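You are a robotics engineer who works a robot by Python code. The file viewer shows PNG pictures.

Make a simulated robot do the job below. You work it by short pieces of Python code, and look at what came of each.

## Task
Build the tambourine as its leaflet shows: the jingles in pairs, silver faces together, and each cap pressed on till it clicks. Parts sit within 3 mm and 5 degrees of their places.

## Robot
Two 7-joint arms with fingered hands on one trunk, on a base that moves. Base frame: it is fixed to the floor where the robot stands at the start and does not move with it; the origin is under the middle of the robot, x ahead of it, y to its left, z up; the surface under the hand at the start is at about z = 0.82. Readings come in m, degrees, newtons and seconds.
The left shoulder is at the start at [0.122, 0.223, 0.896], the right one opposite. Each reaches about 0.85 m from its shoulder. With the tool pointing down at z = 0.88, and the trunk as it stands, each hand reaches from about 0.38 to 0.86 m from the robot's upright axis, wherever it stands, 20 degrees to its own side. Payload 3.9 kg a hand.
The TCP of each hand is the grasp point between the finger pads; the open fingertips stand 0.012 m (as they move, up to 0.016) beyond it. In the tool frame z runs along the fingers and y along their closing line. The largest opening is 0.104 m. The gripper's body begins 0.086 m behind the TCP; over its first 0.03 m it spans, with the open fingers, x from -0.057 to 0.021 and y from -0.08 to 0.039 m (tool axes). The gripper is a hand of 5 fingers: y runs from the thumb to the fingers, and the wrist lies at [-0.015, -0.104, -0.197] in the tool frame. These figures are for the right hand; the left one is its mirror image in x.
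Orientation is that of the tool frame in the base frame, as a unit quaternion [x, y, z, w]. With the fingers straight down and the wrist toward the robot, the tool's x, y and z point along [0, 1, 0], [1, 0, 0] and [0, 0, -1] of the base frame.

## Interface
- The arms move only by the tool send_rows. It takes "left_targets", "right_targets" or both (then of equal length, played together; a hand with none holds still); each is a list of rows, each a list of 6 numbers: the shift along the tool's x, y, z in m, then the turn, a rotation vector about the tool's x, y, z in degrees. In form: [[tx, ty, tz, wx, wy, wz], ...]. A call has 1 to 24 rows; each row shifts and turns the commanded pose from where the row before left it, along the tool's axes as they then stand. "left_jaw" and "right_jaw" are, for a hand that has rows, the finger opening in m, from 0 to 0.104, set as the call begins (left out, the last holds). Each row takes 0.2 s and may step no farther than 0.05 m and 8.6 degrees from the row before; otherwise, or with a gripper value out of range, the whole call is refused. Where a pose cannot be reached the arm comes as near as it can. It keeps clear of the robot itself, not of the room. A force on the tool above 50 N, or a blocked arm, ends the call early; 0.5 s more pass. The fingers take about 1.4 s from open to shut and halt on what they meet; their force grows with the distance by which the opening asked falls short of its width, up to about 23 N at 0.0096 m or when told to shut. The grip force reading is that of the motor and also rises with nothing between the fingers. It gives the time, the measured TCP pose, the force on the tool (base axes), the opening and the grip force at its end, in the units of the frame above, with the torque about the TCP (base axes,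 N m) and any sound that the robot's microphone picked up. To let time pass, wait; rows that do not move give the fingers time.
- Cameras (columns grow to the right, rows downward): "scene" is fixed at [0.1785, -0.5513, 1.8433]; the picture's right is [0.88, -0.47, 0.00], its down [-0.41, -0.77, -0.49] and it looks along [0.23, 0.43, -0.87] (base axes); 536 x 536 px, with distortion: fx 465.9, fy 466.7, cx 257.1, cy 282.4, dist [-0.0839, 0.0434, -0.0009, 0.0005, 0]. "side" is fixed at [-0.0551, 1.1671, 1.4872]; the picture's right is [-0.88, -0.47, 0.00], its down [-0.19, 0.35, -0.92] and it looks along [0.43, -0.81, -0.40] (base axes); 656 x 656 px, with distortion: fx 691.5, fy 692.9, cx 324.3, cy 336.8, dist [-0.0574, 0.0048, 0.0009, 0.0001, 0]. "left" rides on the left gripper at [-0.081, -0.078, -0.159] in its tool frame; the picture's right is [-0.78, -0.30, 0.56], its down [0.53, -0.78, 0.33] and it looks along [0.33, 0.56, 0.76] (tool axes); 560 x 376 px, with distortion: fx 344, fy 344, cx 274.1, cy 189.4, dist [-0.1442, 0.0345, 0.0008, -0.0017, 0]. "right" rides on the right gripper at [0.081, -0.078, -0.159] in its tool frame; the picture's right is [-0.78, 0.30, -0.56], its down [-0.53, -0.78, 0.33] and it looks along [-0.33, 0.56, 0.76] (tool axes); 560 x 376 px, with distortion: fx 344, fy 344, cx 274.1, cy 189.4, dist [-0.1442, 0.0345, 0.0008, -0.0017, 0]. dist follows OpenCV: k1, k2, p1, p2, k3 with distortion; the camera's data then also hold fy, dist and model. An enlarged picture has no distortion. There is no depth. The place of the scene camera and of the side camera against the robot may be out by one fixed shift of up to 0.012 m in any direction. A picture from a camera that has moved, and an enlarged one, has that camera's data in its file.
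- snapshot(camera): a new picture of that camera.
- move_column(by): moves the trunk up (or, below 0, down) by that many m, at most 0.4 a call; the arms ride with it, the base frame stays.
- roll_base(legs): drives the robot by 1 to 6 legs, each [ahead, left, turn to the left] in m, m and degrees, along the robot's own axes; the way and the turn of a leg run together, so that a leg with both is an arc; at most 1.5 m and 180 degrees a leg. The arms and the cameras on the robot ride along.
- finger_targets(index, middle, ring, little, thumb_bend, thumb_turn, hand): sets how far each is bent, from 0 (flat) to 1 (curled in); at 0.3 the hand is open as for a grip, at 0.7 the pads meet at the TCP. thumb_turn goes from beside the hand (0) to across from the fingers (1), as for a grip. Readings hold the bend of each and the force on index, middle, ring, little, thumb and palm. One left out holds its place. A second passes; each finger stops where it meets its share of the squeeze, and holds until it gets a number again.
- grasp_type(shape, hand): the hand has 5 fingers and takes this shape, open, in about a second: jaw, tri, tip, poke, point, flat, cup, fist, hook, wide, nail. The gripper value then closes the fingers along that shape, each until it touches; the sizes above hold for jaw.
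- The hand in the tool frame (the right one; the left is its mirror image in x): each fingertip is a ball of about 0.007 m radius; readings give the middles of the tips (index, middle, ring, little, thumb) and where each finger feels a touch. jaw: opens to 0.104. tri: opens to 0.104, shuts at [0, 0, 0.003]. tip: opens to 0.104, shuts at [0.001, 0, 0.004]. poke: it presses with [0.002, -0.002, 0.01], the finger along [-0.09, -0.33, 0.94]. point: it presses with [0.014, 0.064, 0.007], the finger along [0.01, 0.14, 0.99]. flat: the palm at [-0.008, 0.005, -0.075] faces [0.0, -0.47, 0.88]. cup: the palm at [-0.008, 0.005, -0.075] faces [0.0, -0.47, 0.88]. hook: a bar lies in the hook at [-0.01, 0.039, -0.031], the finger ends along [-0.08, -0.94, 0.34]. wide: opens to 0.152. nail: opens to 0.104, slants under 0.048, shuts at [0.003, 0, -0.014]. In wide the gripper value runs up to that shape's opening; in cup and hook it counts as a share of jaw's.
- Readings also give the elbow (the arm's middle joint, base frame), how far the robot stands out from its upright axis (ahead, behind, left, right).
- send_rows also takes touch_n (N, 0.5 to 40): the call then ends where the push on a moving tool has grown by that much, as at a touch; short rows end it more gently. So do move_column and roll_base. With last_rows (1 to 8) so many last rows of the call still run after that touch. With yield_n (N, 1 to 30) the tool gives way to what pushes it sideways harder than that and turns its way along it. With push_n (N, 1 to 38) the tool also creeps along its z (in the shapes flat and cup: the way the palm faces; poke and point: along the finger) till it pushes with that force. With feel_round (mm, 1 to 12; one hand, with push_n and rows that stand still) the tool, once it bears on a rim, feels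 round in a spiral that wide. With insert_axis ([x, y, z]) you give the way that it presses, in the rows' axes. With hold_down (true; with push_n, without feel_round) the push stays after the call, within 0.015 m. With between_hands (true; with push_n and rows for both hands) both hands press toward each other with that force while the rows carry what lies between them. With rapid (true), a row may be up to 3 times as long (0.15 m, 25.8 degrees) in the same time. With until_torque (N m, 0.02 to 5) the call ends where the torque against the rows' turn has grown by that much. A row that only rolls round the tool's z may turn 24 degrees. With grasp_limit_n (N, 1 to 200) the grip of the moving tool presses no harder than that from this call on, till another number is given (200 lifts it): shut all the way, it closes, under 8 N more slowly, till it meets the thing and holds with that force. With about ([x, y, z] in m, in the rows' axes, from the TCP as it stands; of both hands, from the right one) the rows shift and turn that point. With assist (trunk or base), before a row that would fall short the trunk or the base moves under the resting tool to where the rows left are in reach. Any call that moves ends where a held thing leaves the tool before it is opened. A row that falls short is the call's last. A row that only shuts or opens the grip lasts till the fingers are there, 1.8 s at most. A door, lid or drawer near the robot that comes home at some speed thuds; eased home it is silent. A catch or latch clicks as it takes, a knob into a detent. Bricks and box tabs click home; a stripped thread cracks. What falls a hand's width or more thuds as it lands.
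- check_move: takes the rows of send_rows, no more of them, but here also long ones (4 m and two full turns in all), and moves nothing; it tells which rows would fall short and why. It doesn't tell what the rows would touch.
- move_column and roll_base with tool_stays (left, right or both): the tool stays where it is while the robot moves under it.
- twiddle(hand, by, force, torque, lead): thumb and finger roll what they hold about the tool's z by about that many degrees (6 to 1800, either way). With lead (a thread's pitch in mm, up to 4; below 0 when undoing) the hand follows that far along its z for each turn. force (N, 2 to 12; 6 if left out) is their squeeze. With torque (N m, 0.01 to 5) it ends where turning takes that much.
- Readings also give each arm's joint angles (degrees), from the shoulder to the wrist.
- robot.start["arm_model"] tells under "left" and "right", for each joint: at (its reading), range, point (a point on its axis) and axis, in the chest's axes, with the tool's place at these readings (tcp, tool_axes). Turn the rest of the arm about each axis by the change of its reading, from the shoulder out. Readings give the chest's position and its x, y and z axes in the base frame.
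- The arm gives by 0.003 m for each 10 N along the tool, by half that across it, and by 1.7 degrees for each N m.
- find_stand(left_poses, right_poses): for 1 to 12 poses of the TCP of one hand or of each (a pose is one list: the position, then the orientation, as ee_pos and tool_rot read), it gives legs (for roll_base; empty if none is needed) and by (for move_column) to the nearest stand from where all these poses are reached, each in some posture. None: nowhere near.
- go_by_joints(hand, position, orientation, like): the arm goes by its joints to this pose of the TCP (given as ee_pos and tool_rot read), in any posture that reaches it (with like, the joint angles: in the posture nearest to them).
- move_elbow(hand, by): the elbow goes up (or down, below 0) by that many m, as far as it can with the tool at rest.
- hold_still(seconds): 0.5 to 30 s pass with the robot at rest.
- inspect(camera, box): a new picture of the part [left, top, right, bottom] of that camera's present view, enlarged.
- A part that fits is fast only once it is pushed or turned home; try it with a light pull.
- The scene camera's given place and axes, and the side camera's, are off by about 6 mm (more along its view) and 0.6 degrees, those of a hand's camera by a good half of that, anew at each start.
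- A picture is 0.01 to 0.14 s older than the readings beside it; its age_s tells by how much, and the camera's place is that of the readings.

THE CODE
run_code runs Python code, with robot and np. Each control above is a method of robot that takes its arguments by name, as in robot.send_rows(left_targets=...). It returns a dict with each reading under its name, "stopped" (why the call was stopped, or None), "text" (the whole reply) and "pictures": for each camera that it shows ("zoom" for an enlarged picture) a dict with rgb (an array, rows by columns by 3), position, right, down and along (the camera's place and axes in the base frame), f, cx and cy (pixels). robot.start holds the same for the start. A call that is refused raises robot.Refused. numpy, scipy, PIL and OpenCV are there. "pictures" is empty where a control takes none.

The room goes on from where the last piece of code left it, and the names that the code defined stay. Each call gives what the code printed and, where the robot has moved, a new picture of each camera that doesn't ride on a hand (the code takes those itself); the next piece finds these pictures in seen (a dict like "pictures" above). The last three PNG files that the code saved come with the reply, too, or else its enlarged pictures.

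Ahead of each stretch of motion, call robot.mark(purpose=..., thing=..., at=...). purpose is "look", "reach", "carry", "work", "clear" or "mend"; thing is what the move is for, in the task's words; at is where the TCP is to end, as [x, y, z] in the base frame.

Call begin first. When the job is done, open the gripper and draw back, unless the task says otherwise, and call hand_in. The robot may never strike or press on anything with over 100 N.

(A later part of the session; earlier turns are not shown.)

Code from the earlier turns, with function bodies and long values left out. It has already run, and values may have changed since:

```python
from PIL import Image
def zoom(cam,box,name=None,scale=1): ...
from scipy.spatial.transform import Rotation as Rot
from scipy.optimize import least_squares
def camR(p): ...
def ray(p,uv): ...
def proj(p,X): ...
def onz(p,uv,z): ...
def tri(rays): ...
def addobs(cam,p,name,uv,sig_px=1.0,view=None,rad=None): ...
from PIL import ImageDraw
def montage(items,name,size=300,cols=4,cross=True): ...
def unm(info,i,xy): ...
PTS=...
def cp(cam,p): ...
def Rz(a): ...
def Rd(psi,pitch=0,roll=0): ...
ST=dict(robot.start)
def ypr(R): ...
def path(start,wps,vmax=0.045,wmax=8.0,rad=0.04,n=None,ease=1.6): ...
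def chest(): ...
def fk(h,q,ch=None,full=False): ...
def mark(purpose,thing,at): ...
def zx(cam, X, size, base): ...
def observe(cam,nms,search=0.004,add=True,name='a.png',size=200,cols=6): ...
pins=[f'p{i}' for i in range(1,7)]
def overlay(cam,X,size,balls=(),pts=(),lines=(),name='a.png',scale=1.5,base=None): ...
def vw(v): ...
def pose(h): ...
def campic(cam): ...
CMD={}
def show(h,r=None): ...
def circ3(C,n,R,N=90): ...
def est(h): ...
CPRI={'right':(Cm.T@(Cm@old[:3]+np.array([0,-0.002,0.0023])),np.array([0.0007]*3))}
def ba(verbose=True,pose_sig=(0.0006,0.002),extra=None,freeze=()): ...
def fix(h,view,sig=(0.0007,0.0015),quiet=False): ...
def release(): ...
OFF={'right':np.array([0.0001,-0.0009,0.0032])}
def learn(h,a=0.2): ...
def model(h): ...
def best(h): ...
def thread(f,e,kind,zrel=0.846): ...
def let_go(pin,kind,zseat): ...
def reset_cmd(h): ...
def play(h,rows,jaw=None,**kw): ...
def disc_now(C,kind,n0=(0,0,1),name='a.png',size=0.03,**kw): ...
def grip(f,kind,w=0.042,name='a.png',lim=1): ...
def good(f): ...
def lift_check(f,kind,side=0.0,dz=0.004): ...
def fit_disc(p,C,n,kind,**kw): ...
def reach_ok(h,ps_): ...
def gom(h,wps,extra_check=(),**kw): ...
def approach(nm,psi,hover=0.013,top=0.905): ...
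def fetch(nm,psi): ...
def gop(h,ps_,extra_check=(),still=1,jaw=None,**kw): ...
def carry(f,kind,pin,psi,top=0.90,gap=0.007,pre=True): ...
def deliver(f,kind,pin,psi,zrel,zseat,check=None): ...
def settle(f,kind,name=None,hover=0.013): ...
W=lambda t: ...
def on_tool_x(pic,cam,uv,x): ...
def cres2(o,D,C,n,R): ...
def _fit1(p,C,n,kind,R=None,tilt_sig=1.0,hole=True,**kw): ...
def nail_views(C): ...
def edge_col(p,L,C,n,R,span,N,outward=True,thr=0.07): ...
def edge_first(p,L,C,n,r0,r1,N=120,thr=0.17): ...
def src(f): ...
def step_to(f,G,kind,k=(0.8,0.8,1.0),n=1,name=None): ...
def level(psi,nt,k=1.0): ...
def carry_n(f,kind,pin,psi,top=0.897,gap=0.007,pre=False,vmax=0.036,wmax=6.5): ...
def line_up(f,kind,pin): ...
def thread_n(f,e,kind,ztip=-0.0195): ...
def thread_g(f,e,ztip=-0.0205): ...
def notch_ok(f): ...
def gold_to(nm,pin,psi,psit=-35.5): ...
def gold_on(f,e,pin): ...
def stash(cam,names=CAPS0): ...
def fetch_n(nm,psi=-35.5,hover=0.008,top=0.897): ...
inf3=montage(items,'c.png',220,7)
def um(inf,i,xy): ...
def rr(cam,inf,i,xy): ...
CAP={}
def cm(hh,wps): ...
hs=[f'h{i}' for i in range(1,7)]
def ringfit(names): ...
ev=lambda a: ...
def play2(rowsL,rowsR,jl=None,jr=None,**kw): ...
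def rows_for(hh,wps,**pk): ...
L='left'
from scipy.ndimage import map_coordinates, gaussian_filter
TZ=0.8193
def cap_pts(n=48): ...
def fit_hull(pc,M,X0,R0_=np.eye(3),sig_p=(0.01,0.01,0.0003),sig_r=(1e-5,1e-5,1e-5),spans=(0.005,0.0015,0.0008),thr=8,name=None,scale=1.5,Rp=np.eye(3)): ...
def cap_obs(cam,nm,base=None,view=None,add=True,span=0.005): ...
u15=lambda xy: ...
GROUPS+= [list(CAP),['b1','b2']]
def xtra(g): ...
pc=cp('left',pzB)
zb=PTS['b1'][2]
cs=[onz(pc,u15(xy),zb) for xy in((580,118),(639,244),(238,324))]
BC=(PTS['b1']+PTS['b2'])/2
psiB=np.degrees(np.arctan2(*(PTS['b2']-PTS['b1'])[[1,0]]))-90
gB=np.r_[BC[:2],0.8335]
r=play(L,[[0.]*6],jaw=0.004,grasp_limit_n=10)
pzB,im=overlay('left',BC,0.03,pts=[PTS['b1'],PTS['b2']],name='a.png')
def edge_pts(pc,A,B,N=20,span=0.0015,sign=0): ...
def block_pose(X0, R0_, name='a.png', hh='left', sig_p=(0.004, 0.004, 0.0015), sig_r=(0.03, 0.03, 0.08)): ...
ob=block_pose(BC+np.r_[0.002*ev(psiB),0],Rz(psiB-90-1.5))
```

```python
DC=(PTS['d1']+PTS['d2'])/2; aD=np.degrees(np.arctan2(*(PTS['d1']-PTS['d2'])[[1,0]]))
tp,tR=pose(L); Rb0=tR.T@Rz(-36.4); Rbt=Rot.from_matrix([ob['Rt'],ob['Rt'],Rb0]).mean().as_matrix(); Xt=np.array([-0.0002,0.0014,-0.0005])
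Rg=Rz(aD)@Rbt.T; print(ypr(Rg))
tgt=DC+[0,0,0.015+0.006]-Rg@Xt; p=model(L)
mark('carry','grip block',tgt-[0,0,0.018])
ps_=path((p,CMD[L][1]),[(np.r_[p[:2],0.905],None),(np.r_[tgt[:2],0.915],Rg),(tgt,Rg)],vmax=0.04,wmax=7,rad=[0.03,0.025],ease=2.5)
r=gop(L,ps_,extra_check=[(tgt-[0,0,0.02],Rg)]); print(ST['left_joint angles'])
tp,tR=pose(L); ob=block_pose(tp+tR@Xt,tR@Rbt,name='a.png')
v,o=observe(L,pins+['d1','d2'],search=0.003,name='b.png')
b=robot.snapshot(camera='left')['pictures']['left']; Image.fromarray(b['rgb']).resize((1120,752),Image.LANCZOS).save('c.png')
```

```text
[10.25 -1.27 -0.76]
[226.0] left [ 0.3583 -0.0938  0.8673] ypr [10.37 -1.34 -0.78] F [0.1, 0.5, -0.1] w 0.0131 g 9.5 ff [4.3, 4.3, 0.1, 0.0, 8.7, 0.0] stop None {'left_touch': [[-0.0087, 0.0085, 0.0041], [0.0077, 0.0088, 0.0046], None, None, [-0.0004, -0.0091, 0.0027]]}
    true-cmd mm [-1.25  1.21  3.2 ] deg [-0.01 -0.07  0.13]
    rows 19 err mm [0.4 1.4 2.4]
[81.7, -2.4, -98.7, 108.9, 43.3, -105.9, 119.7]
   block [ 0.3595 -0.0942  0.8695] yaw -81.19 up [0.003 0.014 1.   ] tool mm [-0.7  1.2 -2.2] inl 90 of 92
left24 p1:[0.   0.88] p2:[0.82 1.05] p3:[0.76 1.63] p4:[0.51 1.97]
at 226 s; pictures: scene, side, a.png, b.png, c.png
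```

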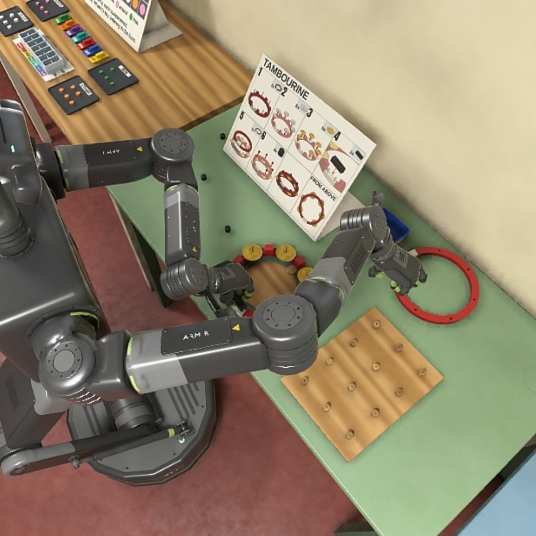

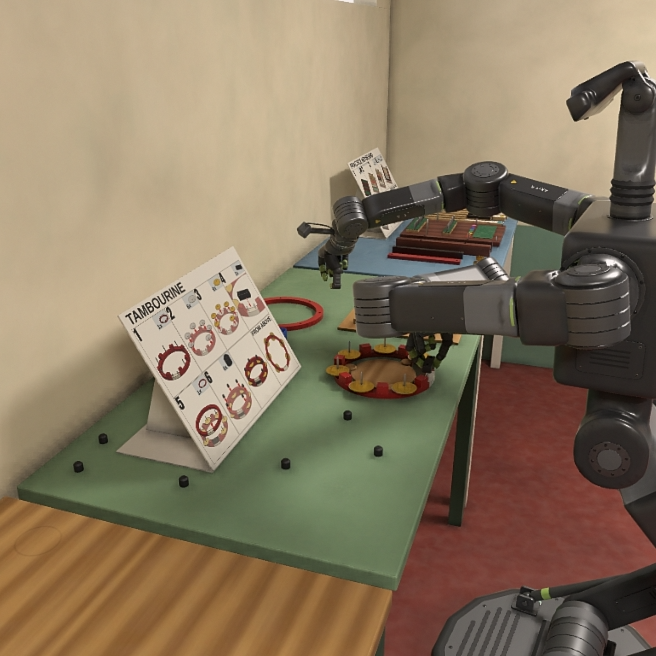

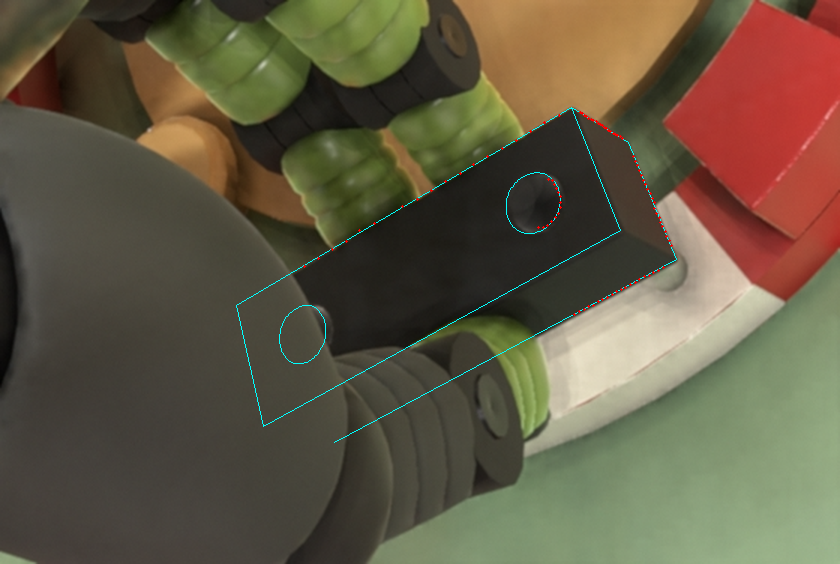

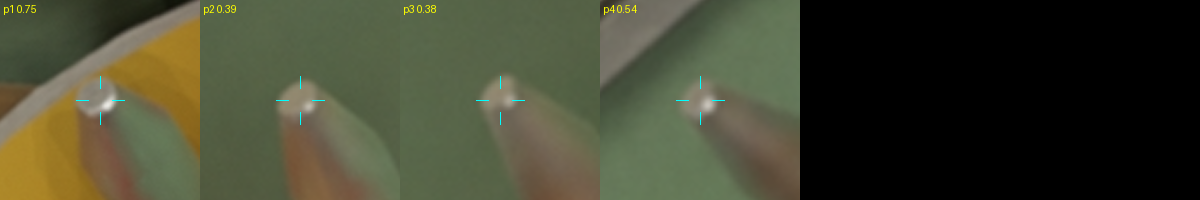

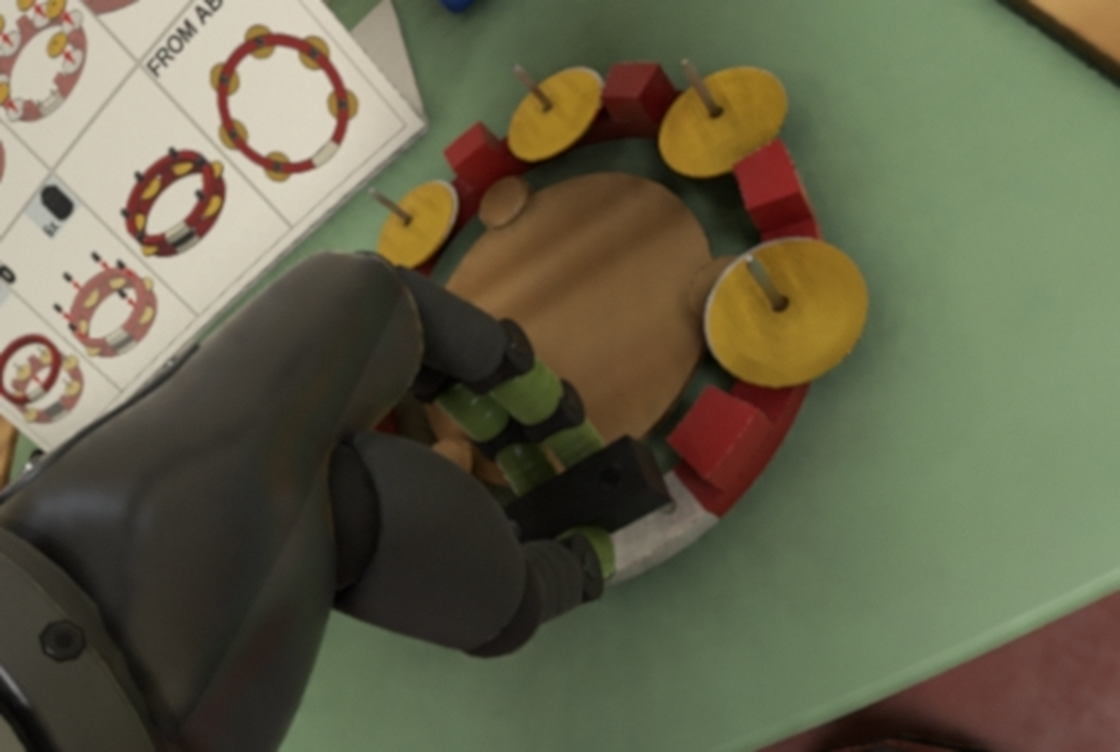

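```python
vB=v; ba(extra=xtra)
tp,tR=pose(L); ob=block_pose(tp+tR@ob['Xt'],tR@ob['Rt'],name=None)
pf,Rf=fix(L,vB); Xb=pf+Rf@ob['Xt']; Rb=Rf@ob['Rt']
for nm,s in(('d1',1),('d2',-1)): print(nm,((Xb+Rb@[0.018*s,0,-0.015]-PTS[nm])*1000).round(1))
def blines(X,R):
    a,b,c=0.027,0.0085,0.015; W=lambda M:X+np.array(M)@R.T
    return [W([[a,b,z],[a,-b,z],[-a,-b,z],[-a,b,z],[a,b,z]]) for z in(0,-c)]
overlay('side',Xb-[0,0,0.015],0.01,pts=[PTS['d1'],PTS['d2']],lines=blines(Xb,Rb),name='a.png',scale=1.3)
sh=pf-tp
ft=np.r_[PTS['d1'][:2],0.8310]
overlay('left',ft,0.012,pts=[ft-sh],lines=[circ3(ft-sh,[0,0,1],0.003)],name='b.png')
```

```text
scene [ -8.8   8.9 -11.7] [-0.21  0.08 -0.2 ] +- [1.7 1.6 1.2] [0.07 0.08 0.06] rms mm 0.09
side [10.7 -1.8  0.1] [ 0.07 -0.1   0.02] +- [1.9 1.2 1.8] [0.04 0.07 0.07] rms mm 0.29
right [-2.2  4.   0.6] [-0.05  0.11 -0.06] +- [0.5 0.5 0.6] [0.07 0.06 0.06] rms mm 0.07
left [-0.6 -1.   1.3] [0.18 0.02 0.1 ] +- [0.8 0.8 0.9] [0.14 0.13 0.12] rms mm 0.06
R 0.02492610069880879 cost 41.95752982252694 138
 out side0 g00 [ 0.3 -1. ]
 out side0 g01 [ 0.6 -0.8]
   block [ 0.3598 -0.0947  0.8695] yaw -81.3 up [-0.002  0.019  1.   ] tool mm [-1.2  1.4 -2.2] inl 90 of 94
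   fix mm [-0.5  0.1  0.3] deg [ 0.04 -0.03 -0.04] res [0.2 0.1 0.3 0.4 0.2 0.6 0.4 0.2]
d1 [-0.3  0.1 10.8]
d2 [ 0.4  0.2 10.1]
at 226 s; pictures: a.png, b.png
```

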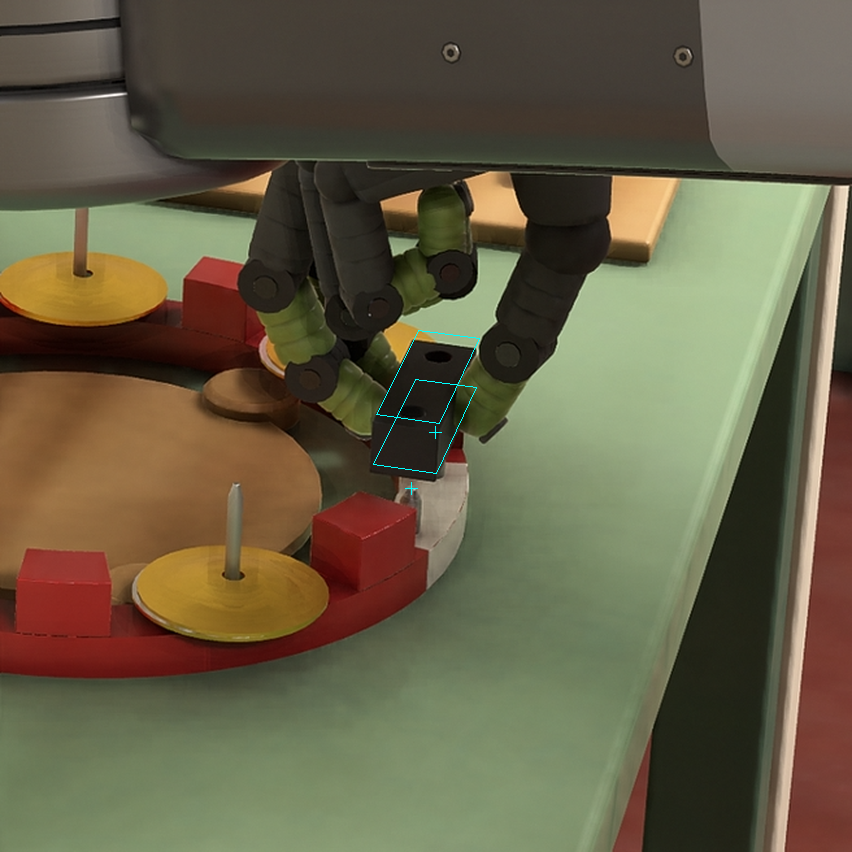

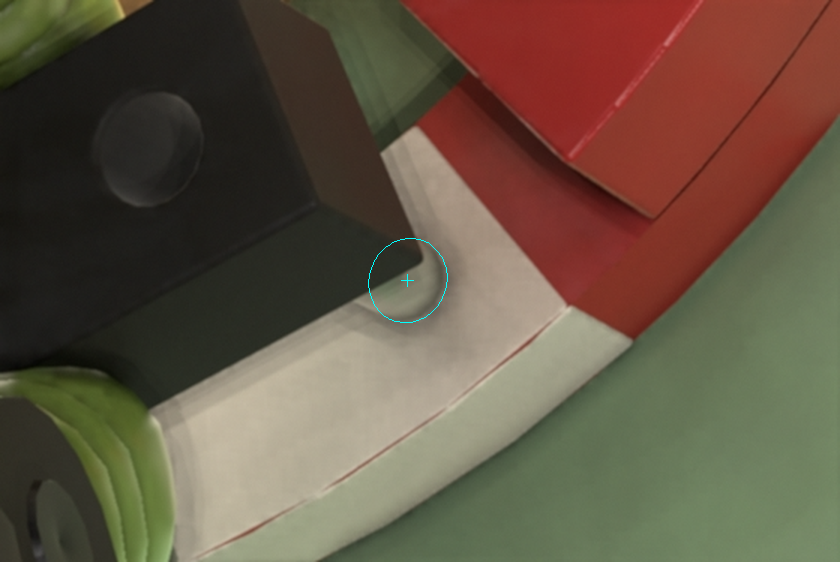

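```python
ps_side=zx('side',Xb-[0,0,0.01],0.01,campic('side')); pcs=cp('side',ps_side); ks=ps_side['f']/((Xb-pcs['position'])@camR(pcs)[:,2])
q=dict(ps_side); q['rgb']=(255*(ps_side['rgb']/255.)**0.55).astype(np.uint8)
infS=montage([('side',q,proj(pcs,Xb-[0,0,0.012])[0],0.03*ks)],'a.png',900,1,cross=False)
ps_l=zx('left',Xb-[0,0,0.005],0.03,campic('left')); q=dict(ps_l); q['rgb']=(255*(ps_l['rgb']/255.)**0.55).astype(np.uint8)
Image.fromarray(q['rgb']).resize((1120,752),Image.LANCZOS).save('b.png')
```

```text
at 226 s; pictures: a.png, b.png
```

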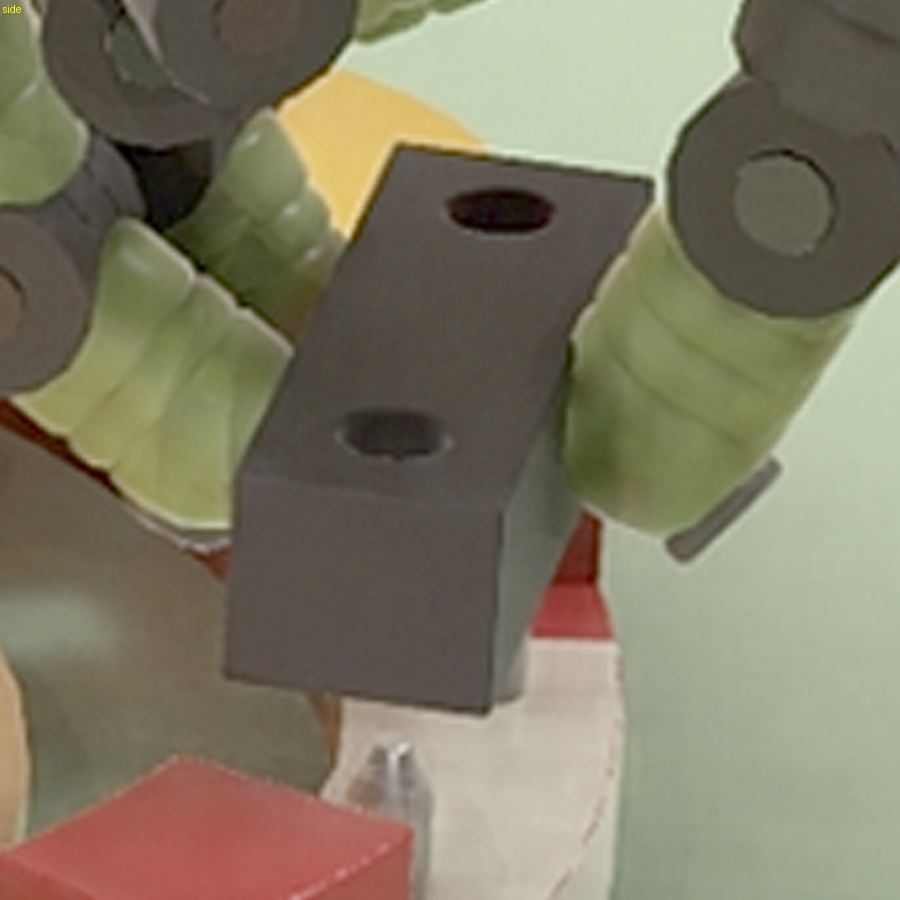

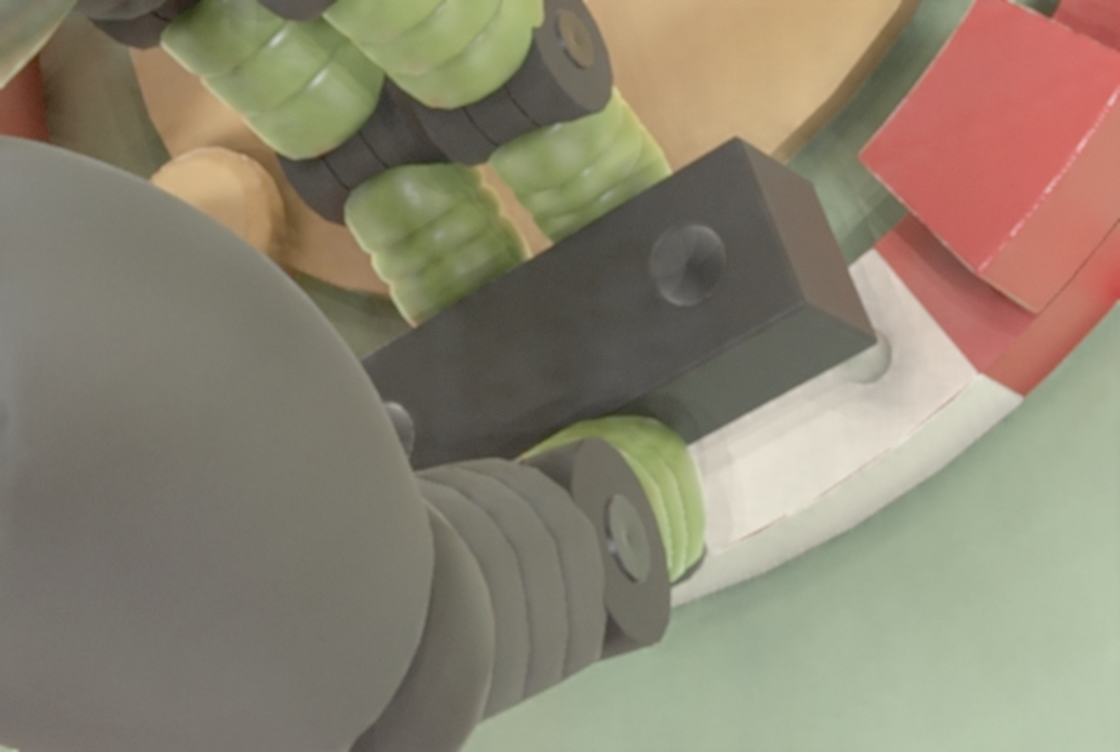

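```python
u2=lambda xy:(np.array(xy,float)+0.5)/2-0.5
pcl=cp('left',ps_l); Tfix=lambda X:(X-pf)@Rf@tR.T+tp
So=[((1,1,0),(398,144)),((1,-1,0),(654,181)),((-1,1,0),(236,474)),((-1,-1,0),(502,510)),((-1,1,1),(224,676)),((-1,-1,1),(490,714)),('h1',(502,211)),('h2',(395,433))]
Lo=[((1,1,0),(738,137)),((1,-1,0),(806,301)),((1,1,1),(813,182)),((1,-1,1),(878,342)),('h1',(688,265))]
def bp(x,key):
    a,b,c=x[6:9]; m=[0.018,0,0] if key=='h1' else [-0.018,0,0] if key=='h2' else [a*key[0],b*key[1],-c*key[2]]
    return Xb+x[:3]+Rot.from_rotvec(x[3:6]).as_matrix()@Rb@np.array(m)
kl=ps_l['f']/0.19
def rs(x):
    r=[(proj(pcs,bp(x,k))[0]-unm(infS,0,xy)-x[9:11]*ks)/ks/0.00015 for k,xy in So]+[(proj(pcl,Tfix(bp(x,k)))[0]-u2(xy))/kl/0.0002 for k,xy in Lo]
    r.append((proj(pcs,PTS['d2'])[0]-unm(infS,0,(393,750))-x[9:11]*ks)/ks/0.0001)
    return np.concatenate(r)
s=least_squares(rs,np.r_[np.zeros(6),0.027,0.009,0.015,0,0],x_scale=0.001); x=s.x; print((x*1000).round(2),np.abs(s.fun).round(1))
Xb2=Xb+x[:3]; Rb2=Rot.from_rotvec(x[3:6]).as_matrix()@Rb; print(Rb2[:,2],np.degrees(np.arctan2(Rb2[1,0],Rb2[0,0])),aD)
for nm,s_ in(('d1',1),('d2',-1)): print(nm,((Xb2+Rb2@[0.018*s_,0,-x[8]]-PTS[nm])*1000).round(1))
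```

```text
[ 0.74  0.44 -1.97 15.16  6.16  8.36 26.89  8.76 14.94 -0.17 -0.57] [0.1 0.1 0.3 1.2 0.4 0.6 0.4 0.2 0.6 0.1 0.7 0.1 0.5 1.4 0.2 0.9 0.  1.  0.  1.  0.7 0.1 0.6 0.4 0.1 0.4 0.  0.1]
[0.0033 0.0036 1.    ] -80.84926173921758 -80.23067992015748
d1 [0.5 0.8 8.6]
d2 [0.9 0.9 8.5]
at 226 s; pictures: none, as the robot has not moved
```

```python
def wrow(hh,dw,rot=(0,0,0),R=None):
    R=CMD[hh][1] if R is None else R; return [*map(float,R.T@np.array(dw,float)),*map(float,R.T@np.array(rot,float))]
z0=est(L)[0][2]
rows=[wrow(L,[-0.0006,-0.0007,-0.004],[0,0,0.5])]+[wrow(L,[0,0,-0.004])]*3+[wrow(L,[0,0,-0.002])]*4
r=play(L,rows,touch_n=4); show(L,r); print('dz',(est(L)[0][2]-z0)*1000, r['text'].split('\n')[0])
ps_side=zx('side',DC,0.01,campic('side')); pcs=cp('side',ps_side); q=dict(ps_side); q['rgb']=(255*(ps_side['rgb']/255.)**0.6).astype(np.uint8)
infS=montage([('side',q,proj(pcs,DC)[0],0.04*ks)],'a.png',800,1,cross=False)
ps_l=zx('left',DC,0.03,campic('left')); Image.fromarray((255*(ps_l['rgb']/255.)**0.6).astype(np.uint8)).resize((840,564),Image.LANCZOS).save('b.png')
```

```text
[228.3] left [ 0.3578 -0.0954  0.8463] ypr [10.86 -1.23 -0.69] F [0.6, 1.0, -0.1] w 0.0135 g 10.1 ff [4.6, 4.5, 0.0, 0.0, 9.2, 0.0] stop stopped in row 8 (left hand): the force on the tool changed by as much as was asked; the commanded pose now lies on the row's line, as far along as the tool got {'left_touch': [[-0.0088, 0.0092, 0.0035], [0.0085, 0.0092, 0.0038], None, None, [-0.0003, -0.0089, 0.0032]], 'stopped in row 8 (left hand)': "the force on the tool changed by as much as was asked; the commanded pose now lies on the row's line, as far along as the tool got"}
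    true-cmd mm [-0.43 -0.29  0.71] deg [-0.04 -0.   -0.01]
dz -20.713368113200904 clock: 228.3
at 228 s; pictures: scene, side, a.png, b.png
```

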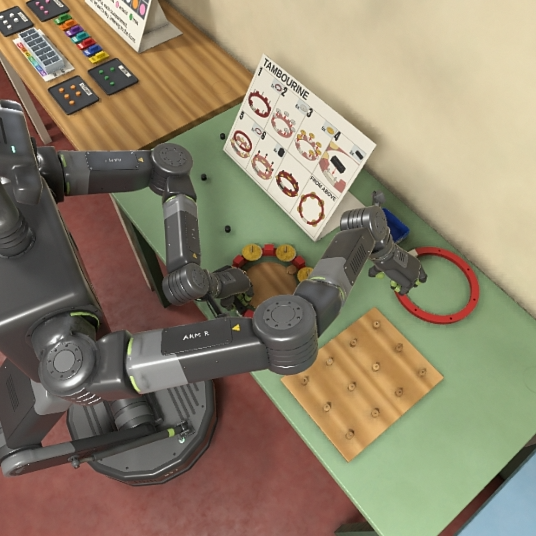

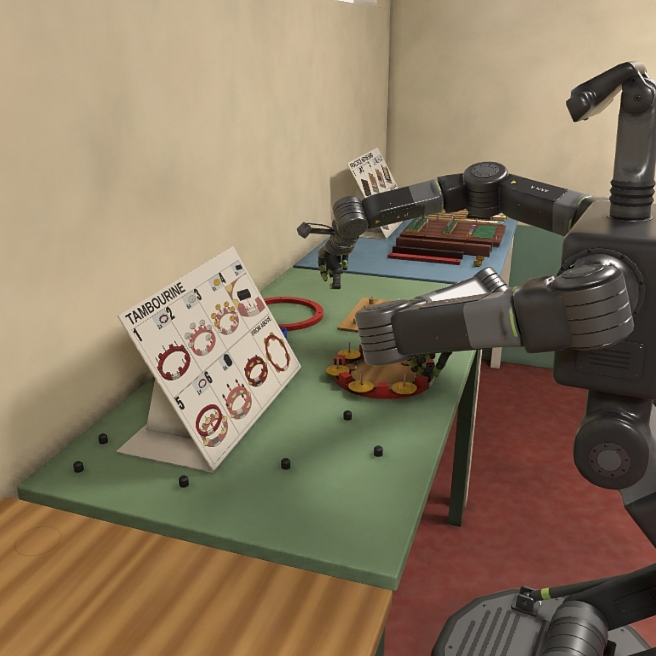

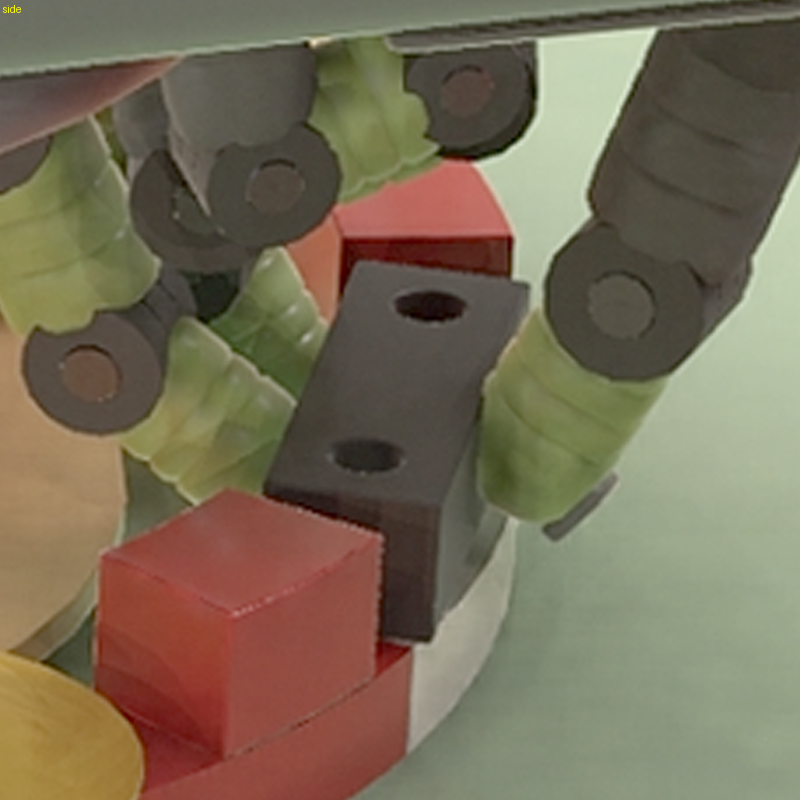

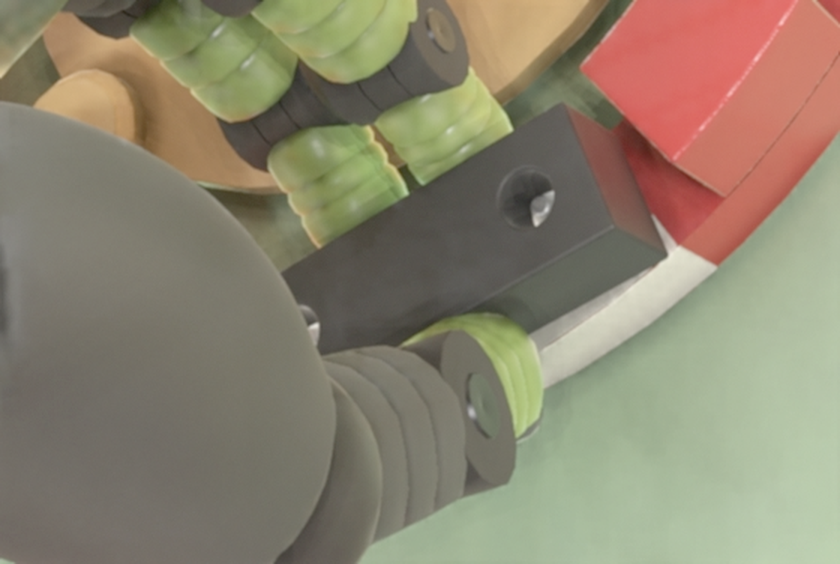

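```python
pzs=zoom('side',[0,230,330,560]) if False else robot.inspect(camera='side',box=[0,225,330,555])['pictures']['zoom']
Image.fromarray(pzs['rgb']).resize((984,984),Image.LANCZOS).save('a.png')
pzs2=robot.inspect(camera='side',box=[330,330,656,656])['pictures']['zoom']
Image.fromarray((255*(pzs2['rgb']/255.)**0.7).astype(np.uint8)).resize((984,984),Image.LANCZOS).save('b.png')
pzs3=robot.inspect(camera='scene',box=[0,120,300,420])['pictures']['zoom']
Image.fromarray((255*(pzs3['rgb']/255.)**0.7).astype(np.uint8)).resize((1072,1072),Image.LANCZOS).save('c.png')
p,T,pts,axs=fk('left',ST['left_joint angles'],None,True); print(pts.round(3),p,np.linalg.norm(pts[3]-pts[1]),np.linalg.norm(pts[5]-pts[3]))
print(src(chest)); print(ST['stands out'],ST['chest position'],ST['chest axes'],ST['robot x, y, heading'])
```

```text
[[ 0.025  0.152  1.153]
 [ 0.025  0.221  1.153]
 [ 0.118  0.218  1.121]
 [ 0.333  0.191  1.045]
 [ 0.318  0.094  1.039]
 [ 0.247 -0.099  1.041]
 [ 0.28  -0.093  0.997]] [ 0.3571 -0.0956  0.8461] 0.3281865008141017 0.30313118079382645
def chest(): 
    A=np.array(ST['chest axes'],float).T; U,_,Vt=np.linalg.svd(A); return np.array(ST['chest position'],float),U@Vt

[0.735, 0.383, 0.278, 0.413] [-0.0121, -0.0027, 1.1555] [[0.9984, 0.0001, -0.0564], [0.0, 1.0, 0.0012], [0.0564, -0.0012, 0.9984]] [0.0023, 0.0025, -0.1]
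at 228 s; pictures: a.png, b.png, c.png
```

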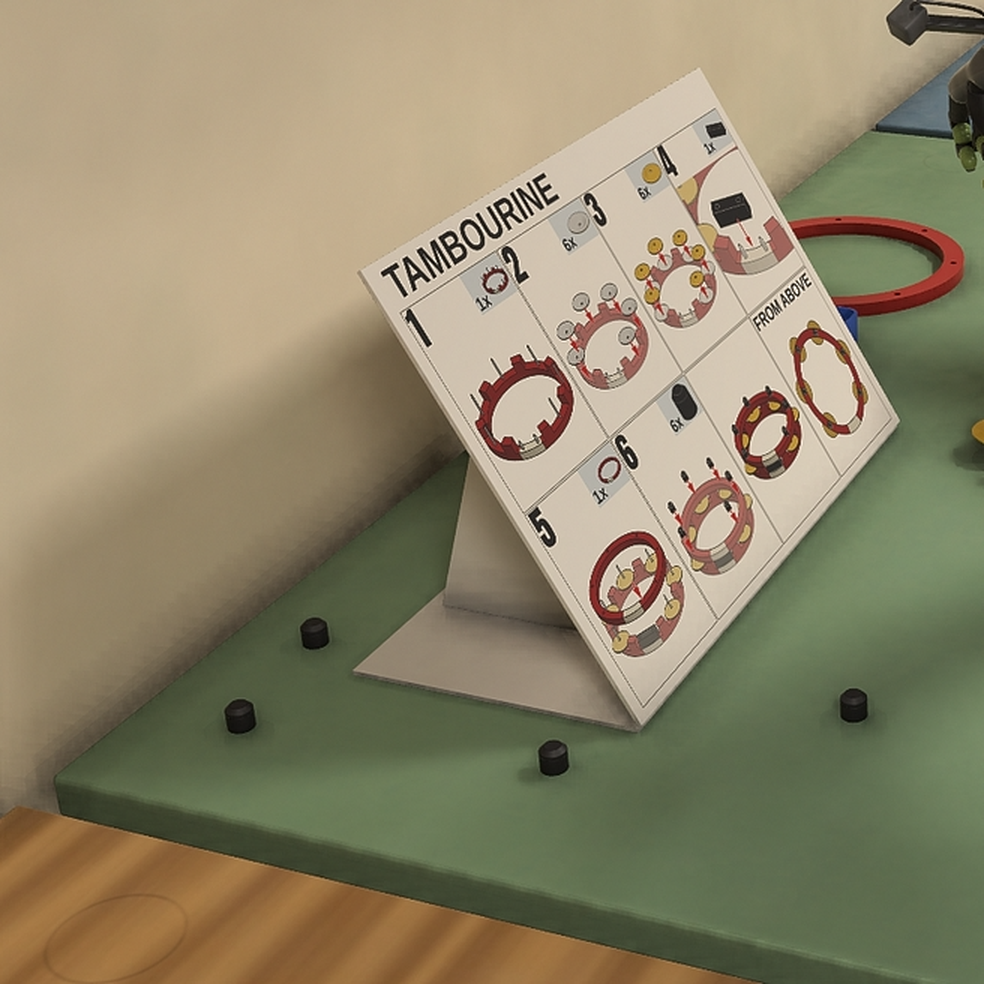

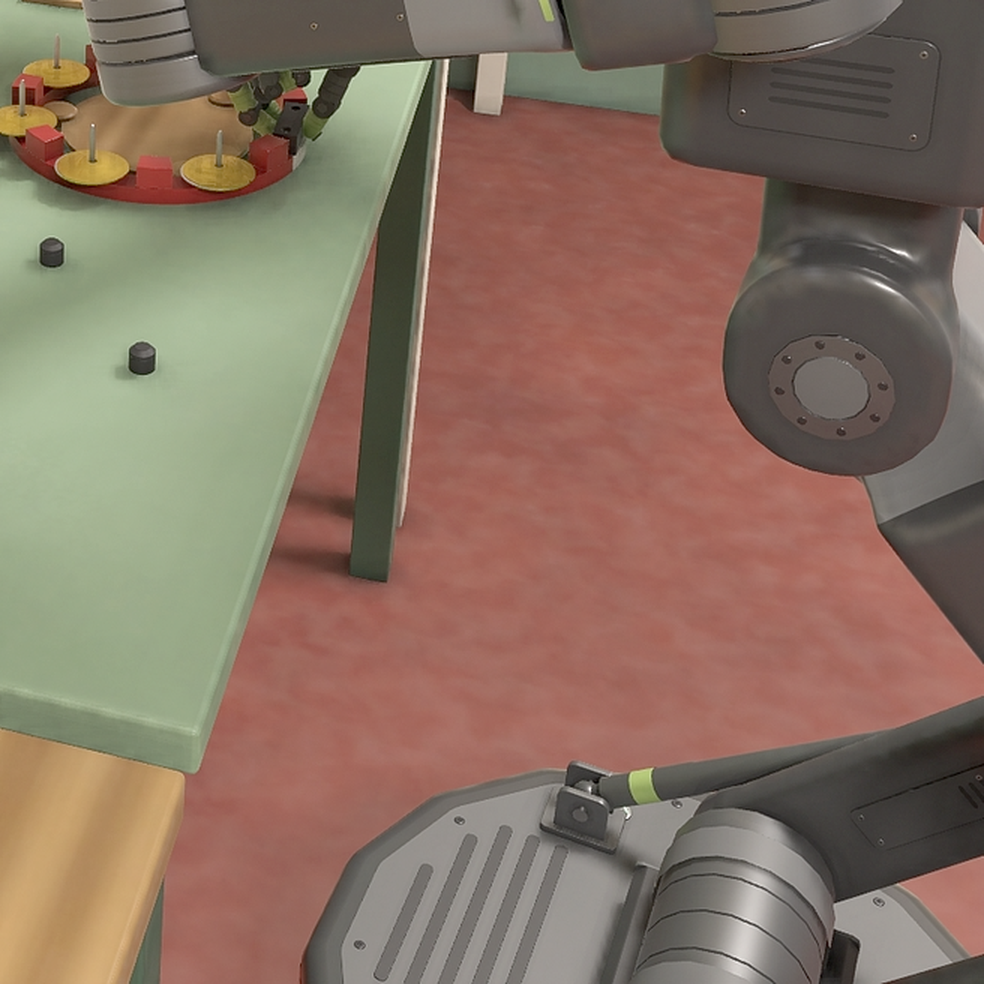

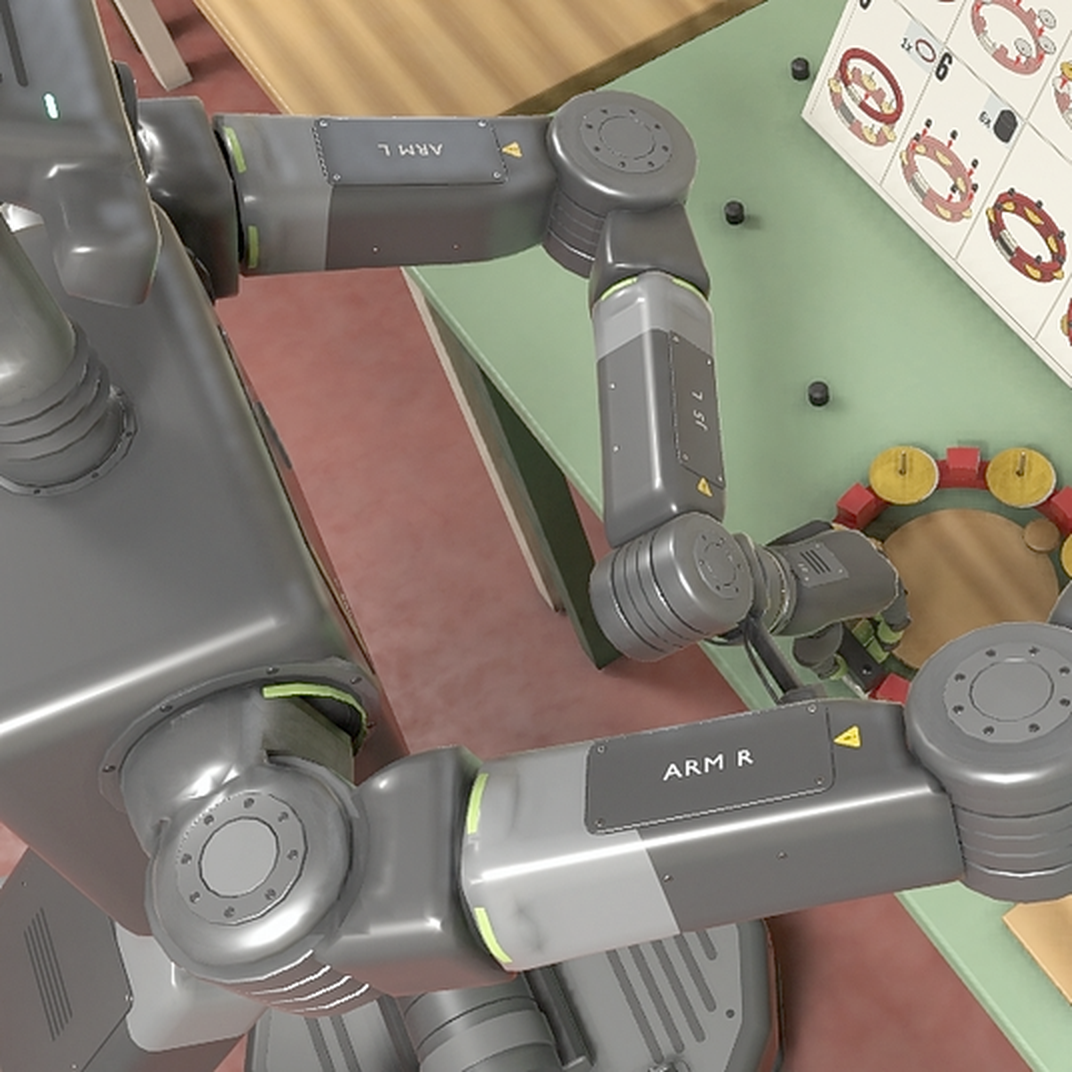

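```python
def A_(p,cam,xy,S,z): s=S/p['rgb'].shape[1]; return onz(cp(cam,p),(np.array(xy,float)+0.5)/s-0.5,z)
print('table back-left',A_(pzs,'side',(55,778),984,TZ),'back edge',A_(pzs,'side',(465,455),984,TZ),A_(pzs,'side',(870,132),984,TZ))
print('foot corner',A_(pzs,'side',(353,672),984,TZ+0.002),'support',A_(pzs,'side',(444,604),984,TZ+0.002),'front',A_(pzs,'side',(640,729),984,TZ))
print('table front-left',A_(pzs2,'side',(198,733),984,TZ),'front edge',A_(pzs2,'side',(430,62),984,TZ))
print('leg L',A_(pzs3,'scene',(600,668),1072,0),'leg wood',A_(pzs3,'scene',(555,610),1072,0),'leg R',A_(pzs2,'side',(388,581),984,0))
print('base front',A_(pzs3,'scene',(778,1010),1072,0.2),A_(pzs3,'scene',(760,925),1072,0.2),A_(pzs2,'side',(303,975),984,0.2),A_(pzs2,'side',(430,797),984,0.2))
for xy in((662,150),(724,370)):
    o,d=ray(cp('side',pzs2),(np.array(xy,float)+0.5)/(984/pzs2['rgb'].shape[1])-0.5); print('trunk',[(o+d*(y-o[1])/d[1]).round(3) for y in(0.15,0.08)])
sc=cp('scene',campic('scene')); sd=cp('side',campic('side'))
print(tri([ray(sc,(np.array((528,111))+0.5)/2-0.5),ray(cp('side',pzs),(np.array((358,271))+0.5)/(984/pzs['rgb'].shape[1])-0.5)]))
```

```text
table back-left [0.8188 0.5818 0.8193] back edge [0.884  0.1705 0.8193] [ 1.0162 -0.6301  0.8193]
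foot corner [0.7474 0.4268 0.8213] support [0.7526 0.3411 0.8213] front [0.5622 0.3916 0.8193]
table front-left [0.1925 0.476  0.8193] front edge [ 0.3166 -0.2948  0.8193]
leg L [0.2329 0.4239 0.    ] leg wood [0.2137 0.5283 0.    ] leg R [ 0.4102 -0.6842  0.    ]
base front [ 0.2364 -0.1246  0.2   ] [ 0.258  -0.0362  0.2   ] [0.2593 0.0431 0.2   ] [ 0.2274 -0.1807  0.2   ]
trunk [array([0.073, 0.15 , 1.   ]), array([0.083, 0.08 , 0.966])]
trunk [array([0.025, 0.15 , 0.879]), array([0.031, 0.08 , 0.836])]
(array([0.7084, 0.4171, 1.0811]), [np.float64(0.002584907768997918), np.float64(0.002584907768998061)])
at 228 s; pictures: none, as the robot has not moved
```

```python
import time
LF=np.array([[0.7084,0.4200,1.0811],[0.7754,0.0061,1.0822],[0.6304,-0.0187,0.8200],[0.5610,0.3950,0.8200]])
W0_=np.array([0.8188,0.5818]); W1_=np.array([1.0162,-0.6301]); wd=(W1_-W0_)/np.linalg.norm(W1_-W0_); wn=np.array([wd[1],-wd[0]]); print(wn)
def d_quad(P,Q):
    o=Q[3]; u=Q[2]-o; v=Q[0]-o; a=np.clip((P-o)@u/(u@u),0,1); b=np.clip((P-o)@v/(v@v),0,1); return np.linalg.norm(P-o-a[:,None]*u-b[:,None]*v,axis=1)
SUP=np.array([[0.70,0.335,1.0],[0.753,0.341,1.0],[0.753,0.341,0.82],[0.60,0.32,0.82]])[[0,1,2,3]]
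def hand_sph(hh):
    S=[([0.015,-0.104,-0.197],0.055)]
    for t in np.linspace(0.25,1,4): S.append((np.array([0.015,-0.104,-0.197])*(1-t)+t*np.array([0.016,-0.0,-0.088]),0.04))
    S+=[([-0.086,-0.087,-0.171],0.028),([-0.05,-0.095,-0.17],0.015)]
    S+=[([x,0.04,-0.06],0.016) for x in(-0.008,0.015,0.042)]+[([x,0.043,-0.035],0.011) for x in(-0.009,0.009)]+[([x,0.025,0.003],0.008) for x in(-0.009,0.009)]
    S+=[([0,-0.035,-0.05],0.016),([0,-0.04,-0.015],0.01),([0,-0.025,0.003],0.008),([0.04,0.015,-0.04],0.014)]
    C=np.array([s[0] for s in S],float); r=np.array([s[1] for s in S])
    if hh=='right': C[:,0]*=-1
    return C,r
HS={hh:hand_sph(hh) for hh in('left','right')}
def clear_hand(hh,p,R):
    C,r=HS[hh]; P=p+C@R.T; dl=d_quad(P,LF)-r; dw=(P[:,:2]-W0_)@wn-r; return dl.min(),dw.min(),dl.argmin(),dw.argmin()
def clear_arm(S,E,Wr):
    t=np.linspace(0,1,9)[:,None]; P=np.r_[S+(E-S)*t,E+(Wr-E)*t]; r=np.r_[[0.055]*8,0.065,0.065,[0.045]*8]; return (d_quad(P,LF)-r).min()
def elbow_of(S,Wr,sw,hh='left'):
    l1,l2=0.328,0.303; d=np.linalg.norm(Wr-S)
    if d>l1+l2: return None
    u=(Wr-S)/d; a=(l1*l1-l2*l2+d*d)/(2*d); hgt=np.sqrt(max(l1*l1-a*a,0)); o=np.cross([0,0,1],u)*(1 if hh=='left' else -1); o/=np.linalg.norm(o); up=np.cross(u,o); up*=np.sign(up[2])
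    return S+a*u+hgt*(o*np.cos(np.radians(sw))+up*np.sin(np.radians(sw)))
def shoulder(b,hh='left'):
    return np.r_[b[:2],0]+Rz(b[2])@np.array([0.023,0.222 if hh=='left' else -0.222,1.153])
for nm in('c6','c5','c4'):
    res=[]
    for ps in range(-110,61,10):
        for pit in(-6,0,6):
            for ro in(-12,-6,0,6,12):
                R=Rd(ps,pit,ro); g=np.r_[PTS[nm][:2],0.8325]; c=clear_hand('left',g,R); res.append((min(c[0],c[1]+0.005),ps,pit,ro,c,(g+R@[0.015,-0.104,-0.197]).round(3)))
    res.sort(key=lambda t:-t[0])
    print(nm)
    for t in res[:8]+[t for t in res if t[2]==0 and t[3]==0][:6]: print('  ',t[1:4],np.round(t[4][:2],3),t[4][2:],t[5])
```

```text
[-0.987  -0.1608]
c6
   (-90, 6, 12) [0.041 0.01 ] (np.int64(5), np.int64(17)) [0.767 0.493 1.038]
   (-80, -6, 12) [0.054 0.007] (np.int64(5), np.int64(17)) [0.748 0.528 1.016]
   (-80, 0, 12) [0.036 0.007] (np.int64(5), np.int64(9)) [0.75  0.508 1.028]
   (-80, 6, 12) [0.018 0.006] (np.int64(5), np.int64(9)) [0.753 0.487 1.038]
   (-90, 0, 12) [0.06  0.006] (np.int64(5), np.int64(0)) [0.768 0.514 1.028]
   (-70, -6, 12) [0.029 0.002] (np.int64(5), np.int64(9)) [0.728 0.518 1.016]
   (-90, -6, 12) [0.077 0.002] (np.int64(5), np.int64(0)) [0.769 0.534 1.016]
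   (-70, 0, 12) [0.012 0.   ] (np.int64(5), np.int64(9)) [0.734 0.499 1.028]
   (-70, 0, 0) [ 0.024 -0.013] (np.int64(5), np.int64(9)) [0.773 0.513 1.03 ]
   (-80, 0, 0) [ 0.044 -0.017] (np.int64(5), np.int64(0)) [0.791 0.515 1.03 ]
   (-60, 0, 0) [ 0.003 -0.018] (np.int64(5), np.int64(9)) [0.755 0.508 1.03 ]
   (-50, 0, 0) [-0.017 -0.021] (np.int64(5), np.int64(9)) [0.739 0.499 1.03 ]
   (-20, 0, 0) [-0.02 -0.02] (np.int64(5), np.int64(9)) [0.702 0.46  1.03 ]
   (-30, 0, 0) [-0.023 -0.022] (np.int64(5), np.int64(9)) [0.712 0.475 1.03 ]
c5
   (-90, 6, 12) [0.105 0.024] (np.int64(3), np.int64(17)) [0.739 0.579 1.038]
   (-80, -6, 12) [0.117 0.02 ] (np.int64(4), np.int64(17)) [0.72  0.614 1.016]
   (-80, 0, 12) [0.11 0.02] (np.int64(3), np.int64(9)) [0.723 0.594 1.028]
   (-80, 6, 12) [0.102 0.02 ] (np.int64(2), np.int64(9)) [0.725 0.573 1.038]
   (-90, 0, 12) [0.113 0.02 ] (np.int64(4), np.int64(0)) [0.74  0.6   1.028]
   (-70, -6, 12) [0.114 0.015] (np.int64(3), np.int64(9)) [0.701 0.604 1.016]
   (-90, -6, 12) [0.118 0.015] (np.int64(4), np.int64(0)) [0.741 0.62  1.016]
   (-70, 0, 12) [0.102 0.014] (np.int64(5), np.int64(9)) [0.706 0.585 1.028]
   (20, 0, 0) [0.007 0.008] (np.int64(0), np.int64(7)) [0.664 0.475 1.03 ]
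   (-70, 0, 0) [0.108 0.001] (np.int64(5), np.int64(9)) [0.745 0.599 1.03 ]
   (-80, 0, 0) [ 0.126 -0.003] (np.int64(5), np.int64(0)) [0.763 0.601 1.03 ]
   (-60, 0, 0) [ 0.089 -0.004] (np.int64(5), np.int64(9)) [0.728 0.594 1.03 ]
   (-20, 0, 0) [ 0.006 -0.006] (np.int64(5), np.int64(9)) [0.674 0.546 1.03 ]
   (-50, 0, 0) [ 0.069 -0.007] (np.int64(5), np.int64(9)) [0.711 0.586 1.03 ]
c4
   (10, 6, -12) [0.036 0.194] (np.int64(16), np.int64(7)) [0.49  0.485 1.032]
   (10, 0, -12) [0.036 0.2  ] (np.int64(16), np.int64(7)) [0.47  0.48  1.022]
   (10, -6, -12) [0.035 0.206] (np.int64(16), np.int64(10)) [0.451 0.476 1.01 ]
   (0, 6, -12) [0.035 0.186] (np.int64(7), np.int64(9)) [0.499 0.5   1.032]
   (10, 0, -6) [0.033 0.2  ] (np.int64(7), np.int64(7)) [0.473 0.461 1.027]
   (0, 0, -12) [0.033 0.192] (np.int64(7), np.int64(9)) [0.478 0.499 1.022]
   (20, 6, -6) [0.032 0.194] (np.int64(16), np.int64(7)) [0.492 0.449 1.037]
   (20, 0, -6) [0.032 0.2  ] (np.int64(16), np.int64(7)) [0.472 0.441 1.027]
   (30, 0, 0) [0.026 0.2  ] (np.int64(4), np.int64(7)) [0.484 0.405 1.03 ]
   (20, 0, 0) [0.026 0.199] (np.int64(4), np.int64(7)) [0.479 0.422 1.03 ]
   (10, 0, 0) [0.025 0.2  ] (np.int64(4), np.int64(7)) [0.477 0.44  1.03 ]
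   (0, 0, 0) [0.021 0.194] (np.int64(7), np.int64(9)) [0.478 0.459 1.03 ]
   (40, 0, 0) [0.02  0.201] (np.int64(15), np.int64(7)) [0.493 0.388 1.03 ]
   (-10, 0, 0) [0.014 0.188] (np.int64(7), np.int64(9)) [0.482 0.476 1.03 ]
at 228 s; pictures: none, as the robot has not moved
```

```python
sc=cp('scene',campic('scene')); sd=cp('side',campic('side'))
def wall_img(pc,off,S=np.arange(-0.15,1.3,0.004),Z=np.arange(1.35,0.83,-0.004)):
    s,z=np.meshgrid(S,Z); P=np.c_[(W0_-wn*off)[None]+s.reshape(-1,1)*wd,z.ravel()]; uv=proj(pc,P)
    ok=(uv[:,0]>1)&(uv[:,1]>1)&(uv[:,0]<pc['rgb'].shape[1]-2)&(uv[:,1]<pc['rgb'].shape[0]-2)
    im=np.stack([map_coordinates(gaussian_filter(pc['rgb'][:,:,c].astype(float),0.7),[uv[:,1],uv[:,0]],order=1) for c in range(3)],1)*ok[:,None]
    return im.reshape(len(Z),len(S),3)
from scipy.ndimage import binary_erosion
def wmask(im): 
    r,g,b=im[...,0],im[...,1],im[...,2]; return binary_erosion((r>110)&(r-b>18)&(r-b<62)&(r-g>3)&(r-g<26),iterations=4)
def hp(im,m):
    g=np.log(im.mean(2)+1); f=lambda s:gaussian_filter(g*m,s)/np.maximum(gaussian_filter(m*1.,s),1e-3); return (f(1.5)-f(12))*m
for off in np.arange(-0.01,0.09,0.01):
    a,b=wall_img(sc,off),wall_img(sd,off); m=wmask(a)&wmask(b); ha,hb=hp(a,m),hp(b,m)
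    print(round(off,3),m.sum(),round((ha*hb).sum()/np.sqrt((ha**2).sum()*(hb**2).sum()),3))
a,b=wall_img(sc,0.02),wall_img(sd,0.02); ha,hb=hp(a,wmask(a)),hp(b,wmask(b))
Image.fromarray(np.r_[a,b,np.repeat(np.clip(128+np.r_[ha,hb]*4000,0,255)[...,None],3,2)].astype(np.uint8)).resize((726,1040)).save('a.png')
```

```text
-0.01 16607 0.098
0.0 16848 0.156
0.01 17037 0.226
0.02 17331 0.301
0.03 17456 0.37
0.04 17544 0.39
0.05 17461 0.405
0.06 17222 0.418
0.07 16959 0.474
0.08 16607 0.576
at 228 s; pictures: a.png
```

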